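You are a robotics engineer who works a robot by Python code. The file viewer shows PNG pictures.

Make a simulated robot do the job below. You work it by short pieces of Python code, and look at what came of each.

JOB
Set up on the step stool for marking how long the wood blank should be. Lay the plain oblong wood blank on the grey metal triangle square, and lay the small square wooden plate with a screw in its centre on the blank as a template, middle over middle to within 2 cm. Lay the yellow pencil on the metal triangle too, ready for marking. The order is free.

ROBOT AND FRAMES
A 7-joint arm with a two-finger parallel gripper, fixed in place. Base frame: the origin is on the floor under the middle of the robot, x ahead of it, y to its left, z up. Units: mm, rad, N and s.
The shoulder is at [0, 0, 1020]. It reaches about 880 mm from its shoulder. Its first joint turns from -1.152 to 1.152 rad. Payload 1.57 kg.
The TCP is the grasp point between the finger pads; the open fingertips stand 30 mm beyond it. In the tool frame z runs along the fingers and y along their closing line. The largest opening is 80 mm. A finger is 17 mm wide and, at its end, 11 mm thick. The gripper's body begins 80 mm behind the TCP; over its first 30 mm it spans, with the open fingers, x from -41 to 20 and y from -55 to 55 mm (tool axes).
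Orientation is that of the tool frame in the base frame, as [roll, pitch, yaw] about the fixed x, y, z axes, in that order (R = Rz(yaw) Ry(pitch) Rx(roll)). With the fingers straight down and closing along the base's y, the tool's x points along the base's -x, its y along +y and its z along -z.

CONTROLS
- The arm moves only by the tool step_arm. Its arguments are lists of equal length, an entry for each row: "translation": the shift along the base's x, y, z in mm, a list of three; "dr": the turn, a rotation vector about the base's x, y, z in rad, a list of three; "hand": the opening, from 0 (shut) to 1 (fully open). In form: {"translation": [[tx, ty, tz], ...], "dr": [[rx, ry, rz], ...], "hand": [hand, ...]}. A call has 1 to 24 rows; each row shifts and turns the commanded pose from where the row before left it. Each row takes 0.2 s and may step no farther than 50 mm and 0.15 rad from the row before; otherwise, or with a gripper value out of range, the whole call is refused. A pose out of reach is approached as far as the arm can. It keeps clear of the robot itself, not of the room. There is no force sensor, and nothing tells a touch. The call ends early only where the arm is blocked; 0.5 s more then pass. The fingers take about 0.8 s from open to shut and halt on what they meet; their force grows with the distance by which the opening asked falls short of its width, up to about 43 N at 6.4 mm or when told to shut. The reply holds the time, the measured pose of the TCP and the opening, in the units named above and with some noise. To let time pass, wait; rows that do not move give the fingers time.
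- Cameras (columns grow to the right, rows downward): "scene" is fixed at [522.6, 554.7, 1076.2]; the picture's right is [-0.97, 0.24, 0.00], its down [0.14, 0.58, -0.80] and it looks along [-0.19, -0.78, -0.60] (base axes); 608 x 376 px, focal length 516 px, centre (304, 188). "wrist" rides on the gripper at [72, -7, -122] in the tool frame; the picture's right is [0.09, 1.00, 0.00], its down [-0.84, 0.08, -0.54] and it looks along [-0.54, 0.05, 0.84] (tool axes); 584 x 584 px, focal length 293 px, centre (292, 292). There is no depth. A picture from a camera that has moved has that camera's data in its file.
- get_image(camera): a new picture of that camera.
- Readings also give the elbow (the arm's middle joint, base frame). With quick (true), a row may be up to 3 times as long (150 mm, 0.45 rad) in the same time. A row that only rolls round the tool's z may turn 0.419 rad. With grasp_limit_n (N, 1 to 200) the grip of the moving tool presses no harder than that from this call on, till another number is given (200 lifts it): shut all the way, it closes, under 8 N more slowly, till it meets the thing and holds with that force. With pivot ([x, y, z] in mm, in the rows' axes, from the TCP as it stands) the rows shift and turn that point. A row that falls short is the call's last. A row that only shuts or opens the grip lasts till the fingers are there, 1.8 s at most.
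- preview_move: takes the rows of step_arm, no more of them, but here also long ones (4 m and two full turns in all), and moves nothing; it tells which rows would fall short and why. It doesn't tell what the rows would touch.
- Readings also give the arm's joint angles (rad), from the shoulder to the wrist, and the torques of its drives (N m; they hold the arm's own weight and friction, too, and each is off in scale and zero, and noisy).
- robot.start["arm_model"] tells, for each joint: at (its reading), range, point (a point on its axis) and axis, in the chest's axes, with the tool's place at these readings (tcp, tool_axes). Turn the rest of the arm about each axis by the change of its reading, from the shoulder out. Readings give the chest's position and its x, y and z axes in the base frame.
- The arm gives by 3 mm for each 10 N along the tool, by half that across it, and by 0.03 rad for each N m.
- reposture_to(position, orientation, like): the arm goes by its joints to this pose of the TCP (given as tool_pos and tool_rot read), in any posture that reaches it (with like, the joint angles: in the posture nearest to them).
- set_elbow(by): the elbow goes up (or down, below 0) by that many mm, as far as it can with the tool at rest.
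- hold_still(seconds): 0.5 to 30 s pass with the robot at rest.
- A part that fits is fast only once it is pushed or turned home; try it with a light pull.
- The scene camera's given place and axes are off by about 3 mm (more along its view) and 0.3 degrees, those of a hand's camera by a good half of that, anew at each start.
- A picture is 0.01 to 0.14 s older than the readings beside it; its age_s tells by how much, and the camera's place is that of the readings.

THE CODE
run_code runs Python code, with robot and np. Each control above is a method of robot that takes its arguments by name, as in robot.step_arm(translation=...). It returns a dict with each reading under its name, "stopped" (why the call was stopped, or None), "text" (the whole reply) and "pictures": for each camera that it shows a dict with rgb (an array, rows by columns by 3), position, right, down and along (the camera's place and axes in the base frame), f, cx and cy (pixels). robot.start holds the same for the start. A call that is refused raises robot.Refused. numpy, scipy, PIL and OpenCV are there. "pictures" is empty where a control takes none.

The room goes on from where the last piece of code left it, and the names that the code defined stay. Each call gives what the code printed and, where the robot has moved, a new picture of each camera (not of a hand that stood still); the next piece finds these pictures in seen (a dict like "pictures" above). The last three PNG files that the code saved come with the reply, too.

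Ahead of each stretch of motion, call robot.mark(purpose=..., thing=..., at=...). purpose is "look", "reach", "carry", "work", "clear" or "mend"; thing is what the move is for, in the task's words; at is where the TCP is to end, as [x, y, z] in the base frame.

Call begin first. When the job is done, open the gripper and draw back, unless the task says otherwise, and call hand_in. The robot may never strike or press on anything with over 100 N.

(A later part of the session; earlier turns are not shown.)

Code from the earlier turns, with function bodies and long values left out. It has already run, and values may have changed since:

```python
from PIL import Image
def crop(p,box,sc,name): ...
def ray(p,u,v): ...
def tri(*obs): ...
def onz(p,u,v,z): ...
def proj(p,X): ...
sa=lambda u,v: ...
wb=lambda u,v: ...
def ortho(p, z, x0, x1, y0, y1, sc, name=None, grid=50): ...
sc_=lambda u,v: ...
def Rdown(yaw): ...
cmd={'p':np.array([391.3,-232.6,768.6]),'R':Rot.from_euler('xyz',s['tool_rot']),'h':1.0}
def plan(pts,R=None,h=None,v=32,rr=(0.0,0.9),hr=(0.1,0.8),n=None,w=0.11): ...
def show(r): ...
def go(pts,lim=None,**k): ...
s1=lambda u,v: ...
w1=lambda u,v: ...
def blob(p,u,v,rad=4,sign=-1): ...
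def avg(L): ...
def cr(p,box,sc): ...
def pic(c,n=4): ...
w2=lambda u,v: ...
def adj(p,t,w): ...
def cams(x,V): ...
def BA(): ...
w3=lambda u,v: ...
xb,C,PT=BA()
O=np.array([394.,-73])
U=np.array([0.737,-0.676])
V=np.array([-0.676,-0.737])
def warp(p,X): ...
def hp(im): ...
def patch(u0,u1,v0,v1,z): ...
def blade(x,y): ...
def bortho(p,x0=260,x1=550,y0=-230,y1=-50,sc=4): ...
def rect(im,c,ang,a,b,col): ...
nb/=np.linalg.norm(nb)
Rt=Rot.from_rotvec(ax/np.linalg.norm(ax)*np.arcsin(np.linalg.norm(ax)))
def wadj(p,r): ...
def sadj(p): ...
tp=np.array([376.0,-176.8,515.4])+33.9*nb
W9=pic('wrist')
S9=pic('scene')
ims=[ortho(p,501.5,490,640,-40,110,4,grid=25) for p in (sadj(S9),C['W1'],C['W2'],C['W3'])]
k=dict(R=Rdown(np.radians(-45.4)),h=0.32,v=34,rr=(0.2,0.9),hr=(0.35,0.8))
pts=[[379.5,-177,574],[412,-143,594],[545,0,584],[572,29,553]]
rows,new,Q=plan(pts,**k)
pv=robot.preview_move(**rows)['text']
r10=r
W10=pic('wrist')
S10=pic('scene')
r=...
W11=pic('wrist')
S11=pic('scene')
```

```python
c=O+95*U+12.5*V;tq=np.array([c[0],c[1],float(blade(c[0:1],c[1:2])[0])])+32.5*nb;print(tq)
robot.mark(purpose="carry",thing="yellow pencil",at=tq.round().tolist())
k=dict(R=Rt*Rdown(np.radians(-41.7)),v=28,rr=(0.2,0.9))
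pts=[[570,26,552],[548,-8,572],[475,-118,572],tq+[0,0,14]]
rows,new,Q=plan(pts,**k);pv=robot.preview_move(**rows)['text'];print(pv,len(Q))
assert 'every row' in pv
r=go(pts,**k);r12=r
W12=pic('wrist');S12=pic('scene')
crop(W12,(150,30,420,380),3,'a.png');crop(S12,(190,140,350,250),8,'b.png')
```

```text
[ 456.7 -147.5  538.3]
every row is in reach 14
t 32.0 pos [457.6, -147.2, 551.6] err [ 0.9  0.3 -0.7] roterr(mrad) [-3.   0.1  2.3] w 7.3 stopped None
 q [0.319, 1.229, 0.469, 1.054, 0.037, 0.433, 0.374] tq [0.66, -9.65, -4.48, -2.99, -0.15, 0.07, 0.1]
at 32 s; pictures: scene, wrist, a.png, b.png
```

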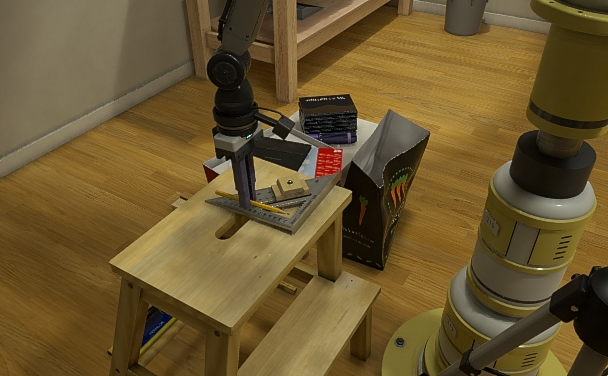

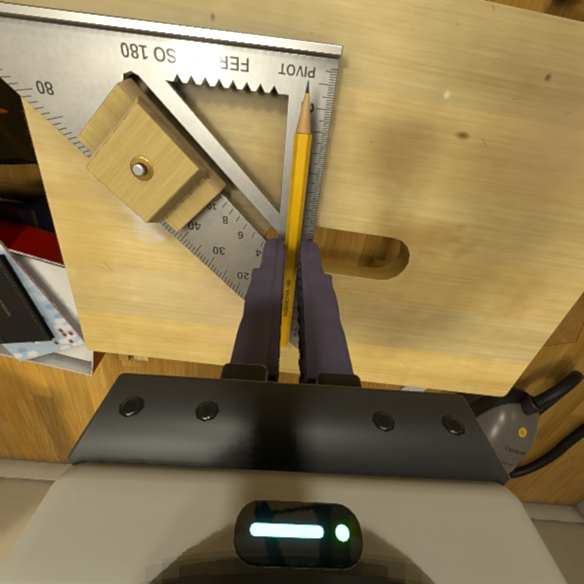

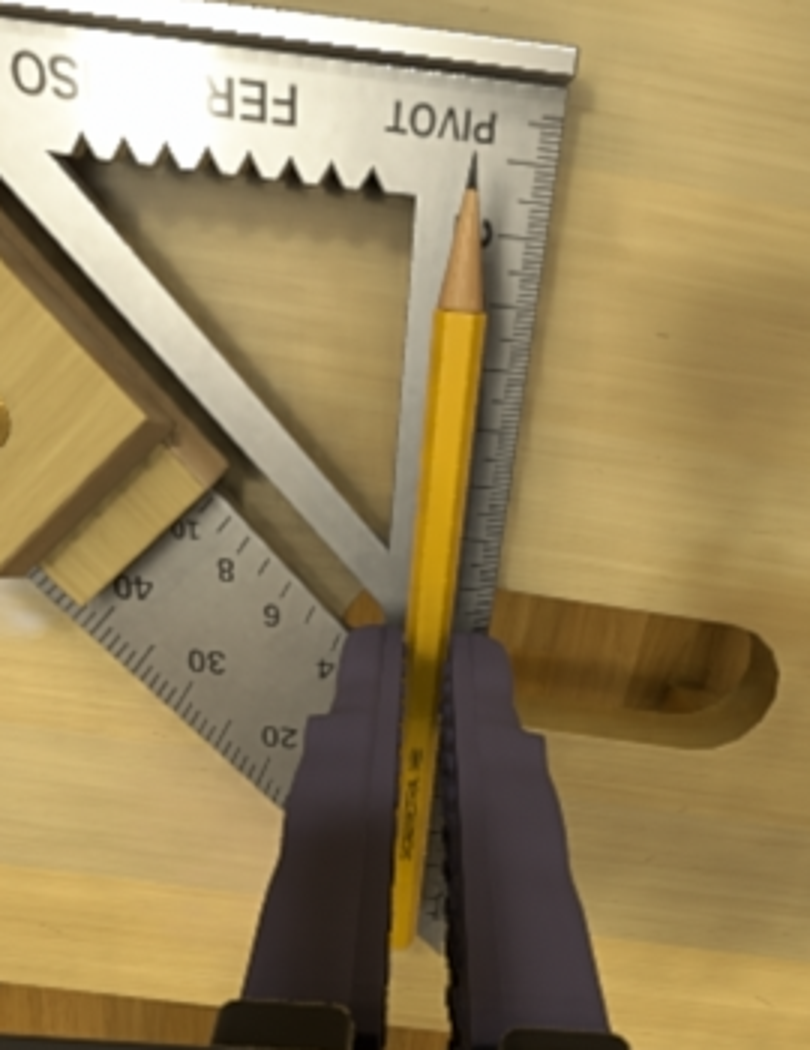

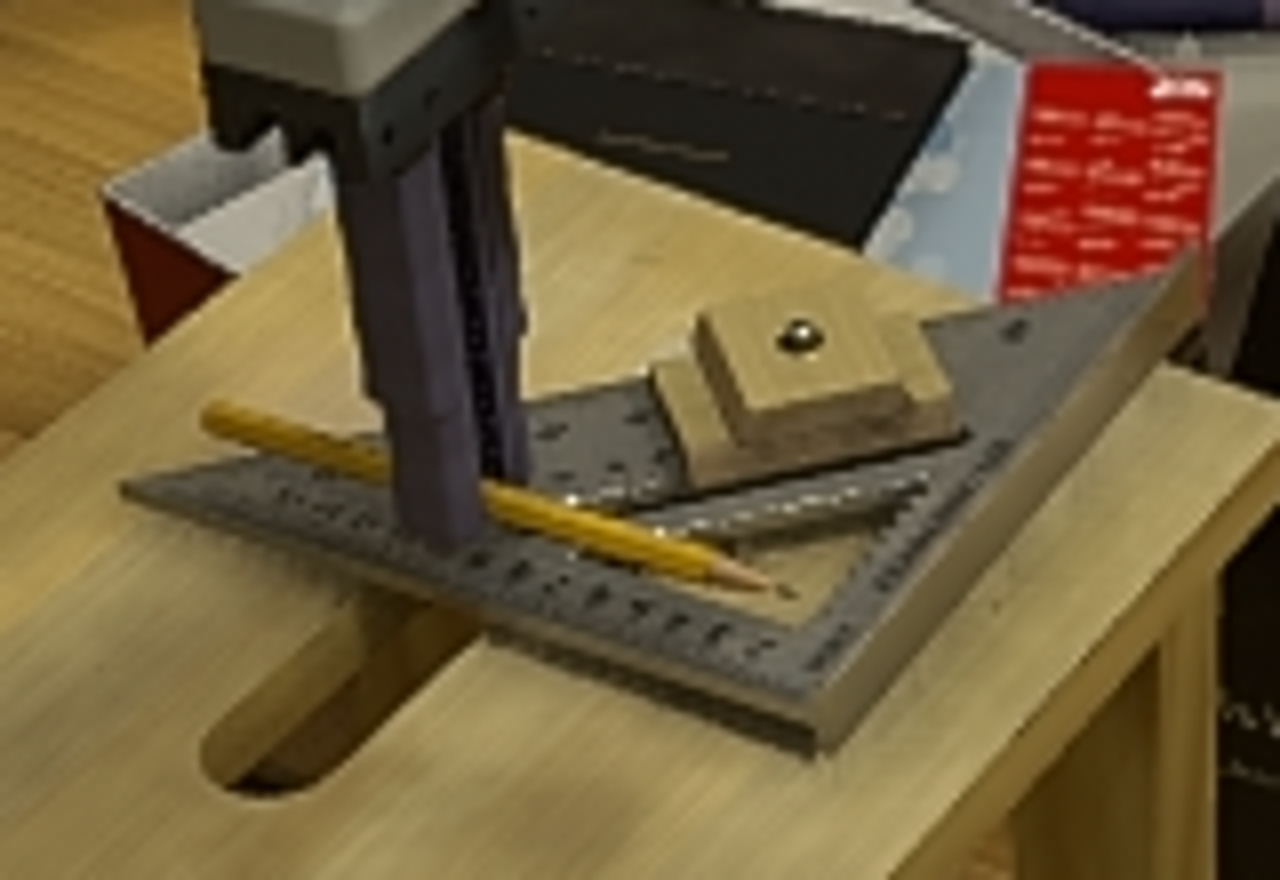

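```python
r=go([tq+[-0.7,-0.2,0.5]],n=4)
robot.mark(purpose="clear",thing="yellow pencil",at=[450,-150,680])
r=robot.step_arm(translation=[[0,0,0]],dr=[[0,0,0]],hand=[0.27]);cmd['h']=0.27;show(r);r13=r
W13=pic('wrist');S13=pic('scene')
crop(W13,(150,30,420,380),3,'a.png');crop(S13,(190,140,350,250),8,'b.png')
```

```text
t 33.1 pos [456.7, -146.6, 538.5] err [ 0.7  1.1 -0.3] roterr(mrad) [-3.   0.1  2.3] w 7.3 stopped None
 q [0.319, 1.267, 0.464, 1.026, 0.037, 0.431, 0.374] tq [0.62, -10.06, -4.52, -2.91, 0.04, -0.18, 0.02]
t 33.7 pos [456.9, -146.7, 538.6] err [ 0.9  1.  -0.2] roterr(mrad) [-3.   0.1  2.3] w 21.2 stopped None
 q [0.319, 1.265, 0.464, 1.026, 0.037, 0.429, 0.374] tq [0.54, -9.48, -4.6, -2.87, -0.04, 0.07, 0.04]
at 34 s; pictures: scene, wrist, a.png, b.png
```

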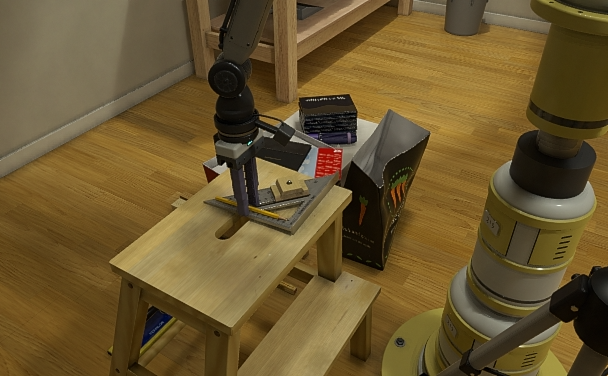

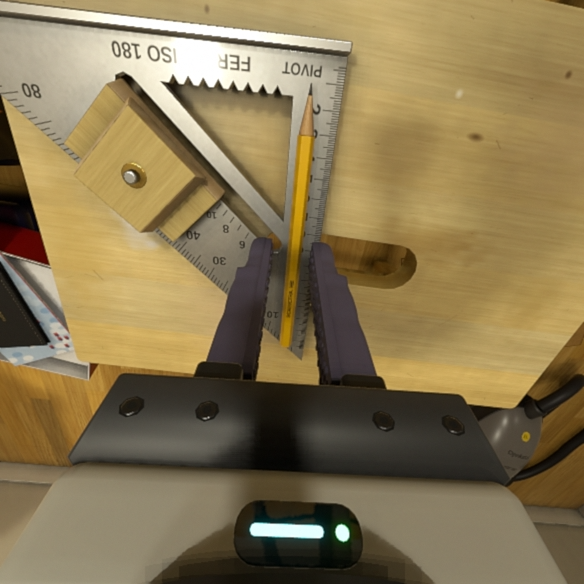

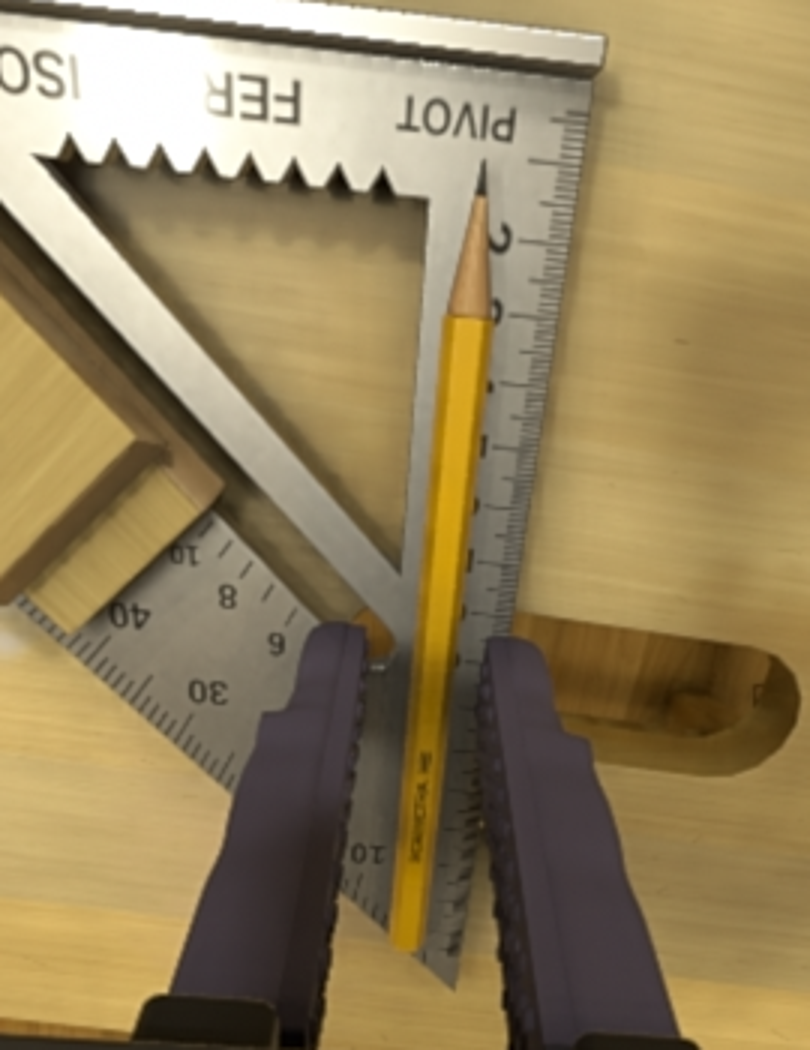

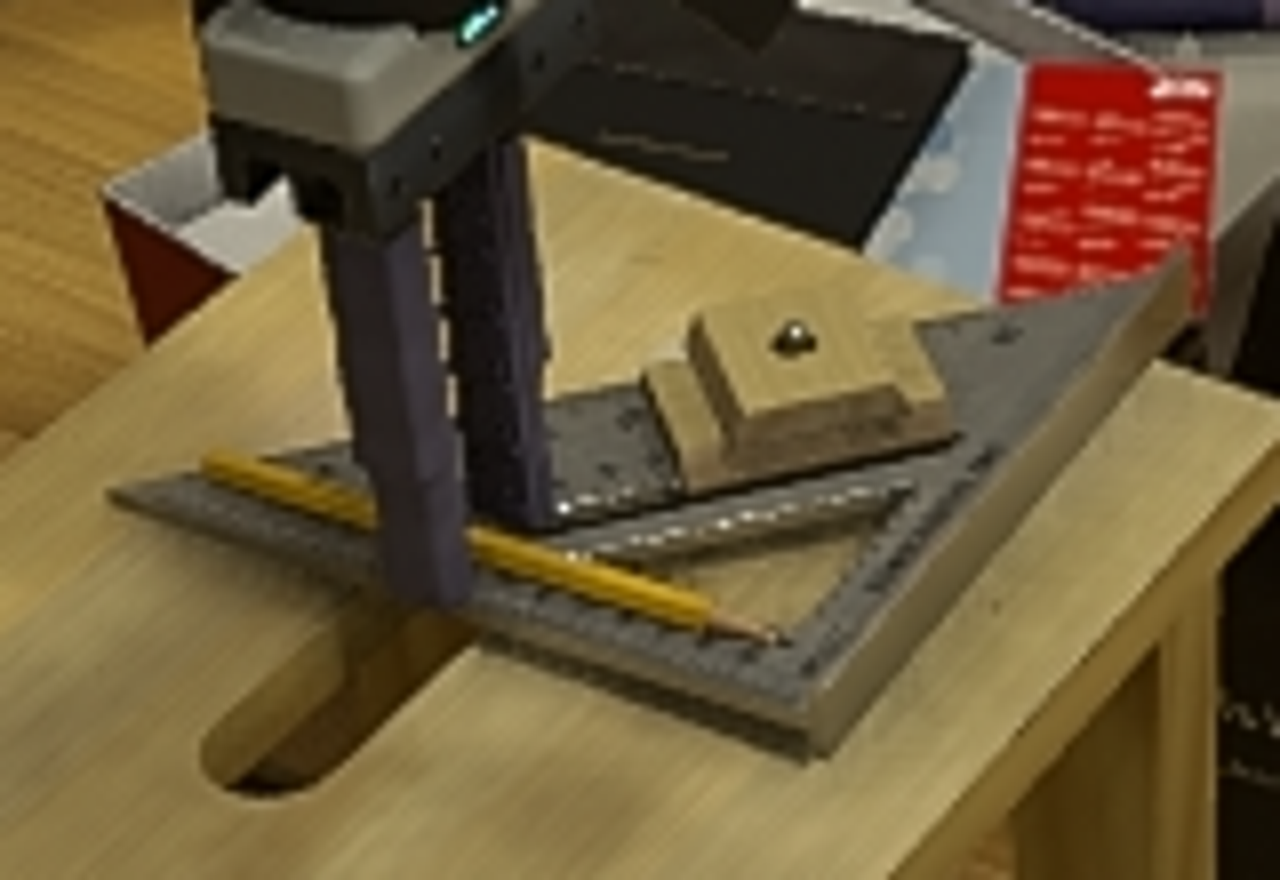

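```python
k=dict(R=Rdown(np.radians(-41.7)),h=1.0,v=32,rr=(0.3,0.9),hr=(0.35,0.9))
pts=[cmd['p']+[0.5,-0.3,30],[455,-148,690]]
rows,new,Q=plan(pts,**k);pv=robot.preview_move(**rows)['text'];print(pv,len(Q))
assert 'every row' in pv
r=go(pts,**k);r14=r
W14=pic('wrist');S14=pic('scene')
crop(W14,(140,30,400,290),4,'a.png');crop(S14,(190,140,350,250),8,'b.png')
```

```text
every row is in reach 9
t 35.7 pos [456.2, -147.0, 690.4] err [1.2 1.  0.4] roterr(mrad) [ 0.5 -1.8  3.2] w 79.9 stopped None
 q [0.314, 0.864, 0.445, 1.382, 0.002, 0.45, 0.41] tq [0.82, -9.01, -5.06, -3.16, -0.04, 0.19, -0.02]
at 36 s; pictures: scene, wrist, a.png, b.png
```

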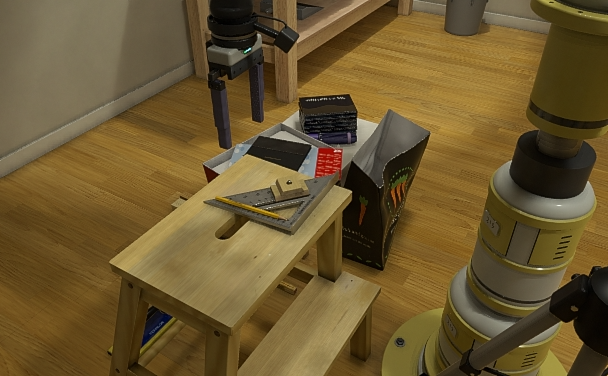

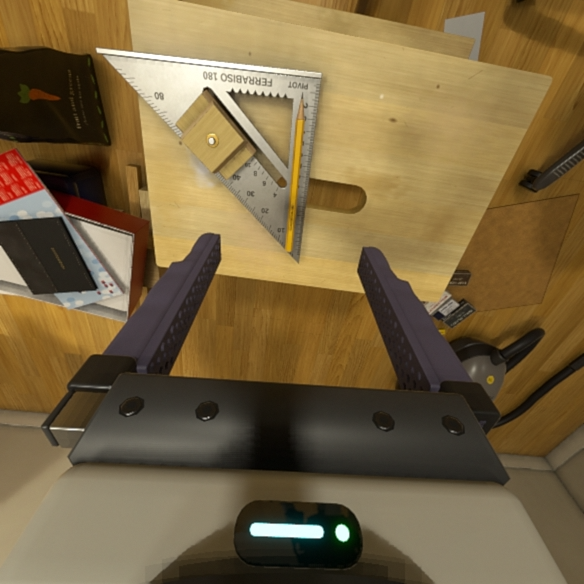

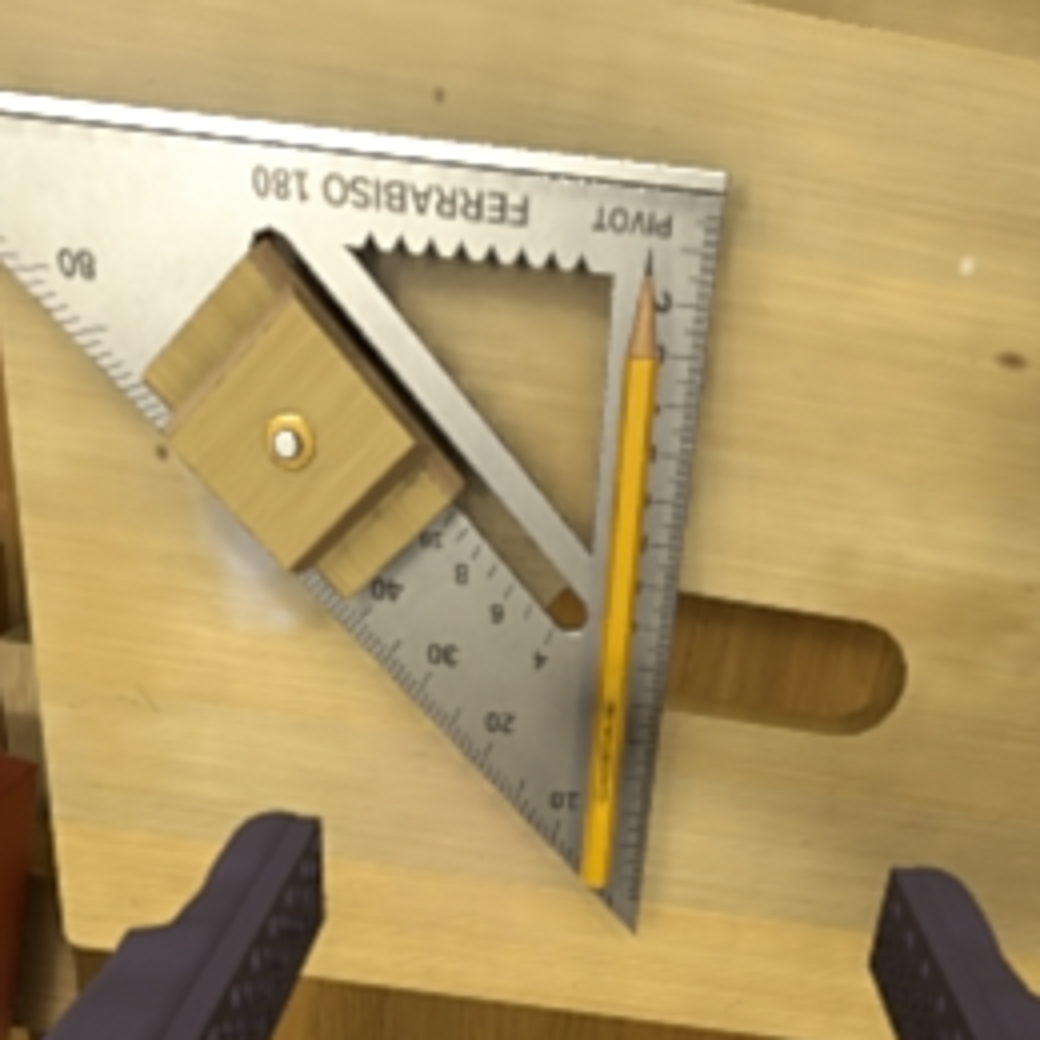

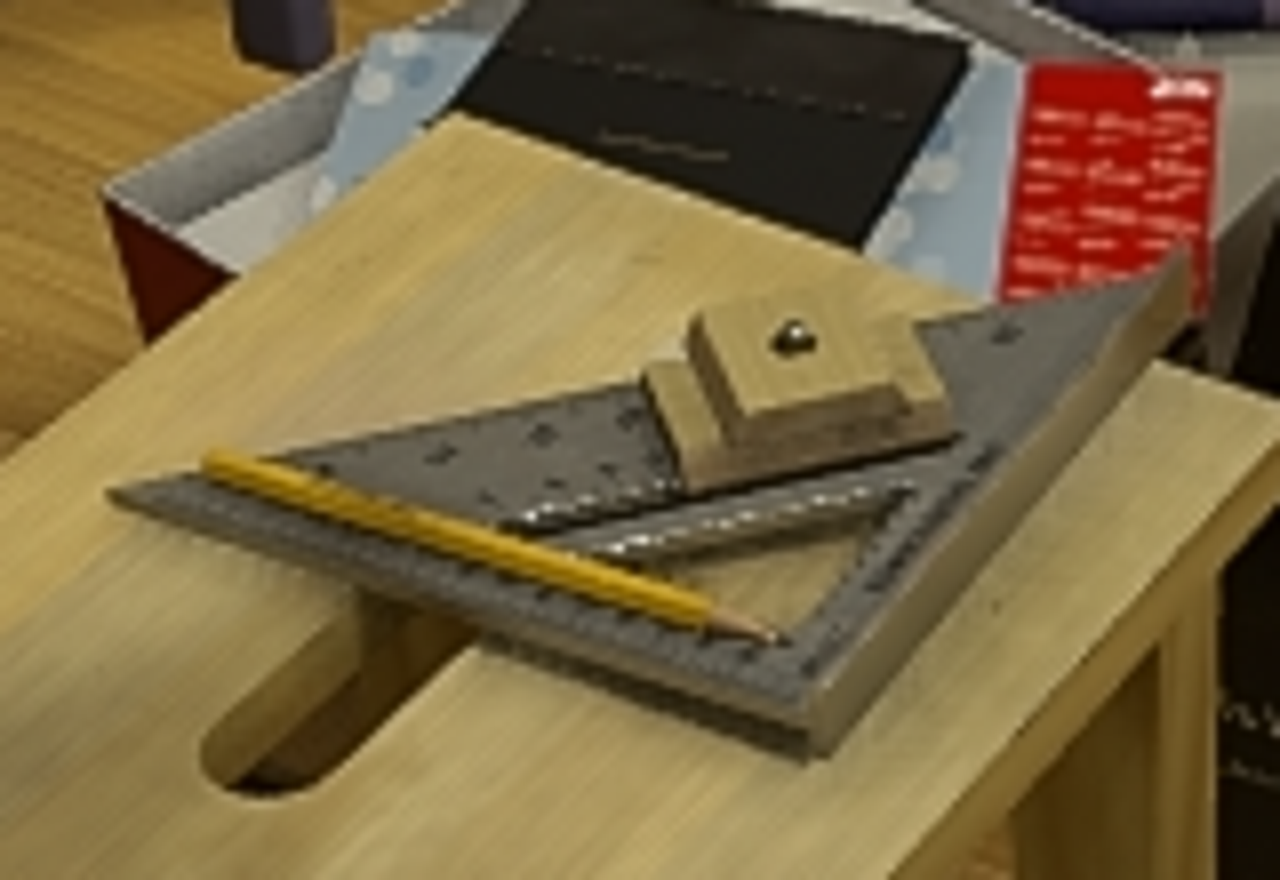

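```python
A=wadj(W14,r14);f=lambda u,v,z:onz(A,140+u/4,30+v/4,z)
bl=(f(143,375,517.5)+f(444,500,516.5))/2
pl=np.mean([f(*q,526) for q in [(168,436),(291,292),(416,441),(293,571)]],0)
print('blank',bl,'plate',pl,'offset',np.linalg.norm((bl-pl)[:2]))
print('triangle tip now',f(634,935,500.5),'was',PT['tip'])
Sn=pic('scene');print('picture change',np.abs(Sn['rgb'].astype(int)-S14['rgb'])[165:240,200:345].mean())
```

```text
blank [ 377.  -177.4  517. ] plate [ 376.8 -176.2  526. ] offset 1.2721894361152652
triangle tip now [ 530.7 -193.7  500.5] was [ 529.2 -194.2  500.5]
picture change 0.42326436781609195
at 36 s; pictures: none, as the robot has not moved
```

Request:
hand_in()

```text
Handed in.
```

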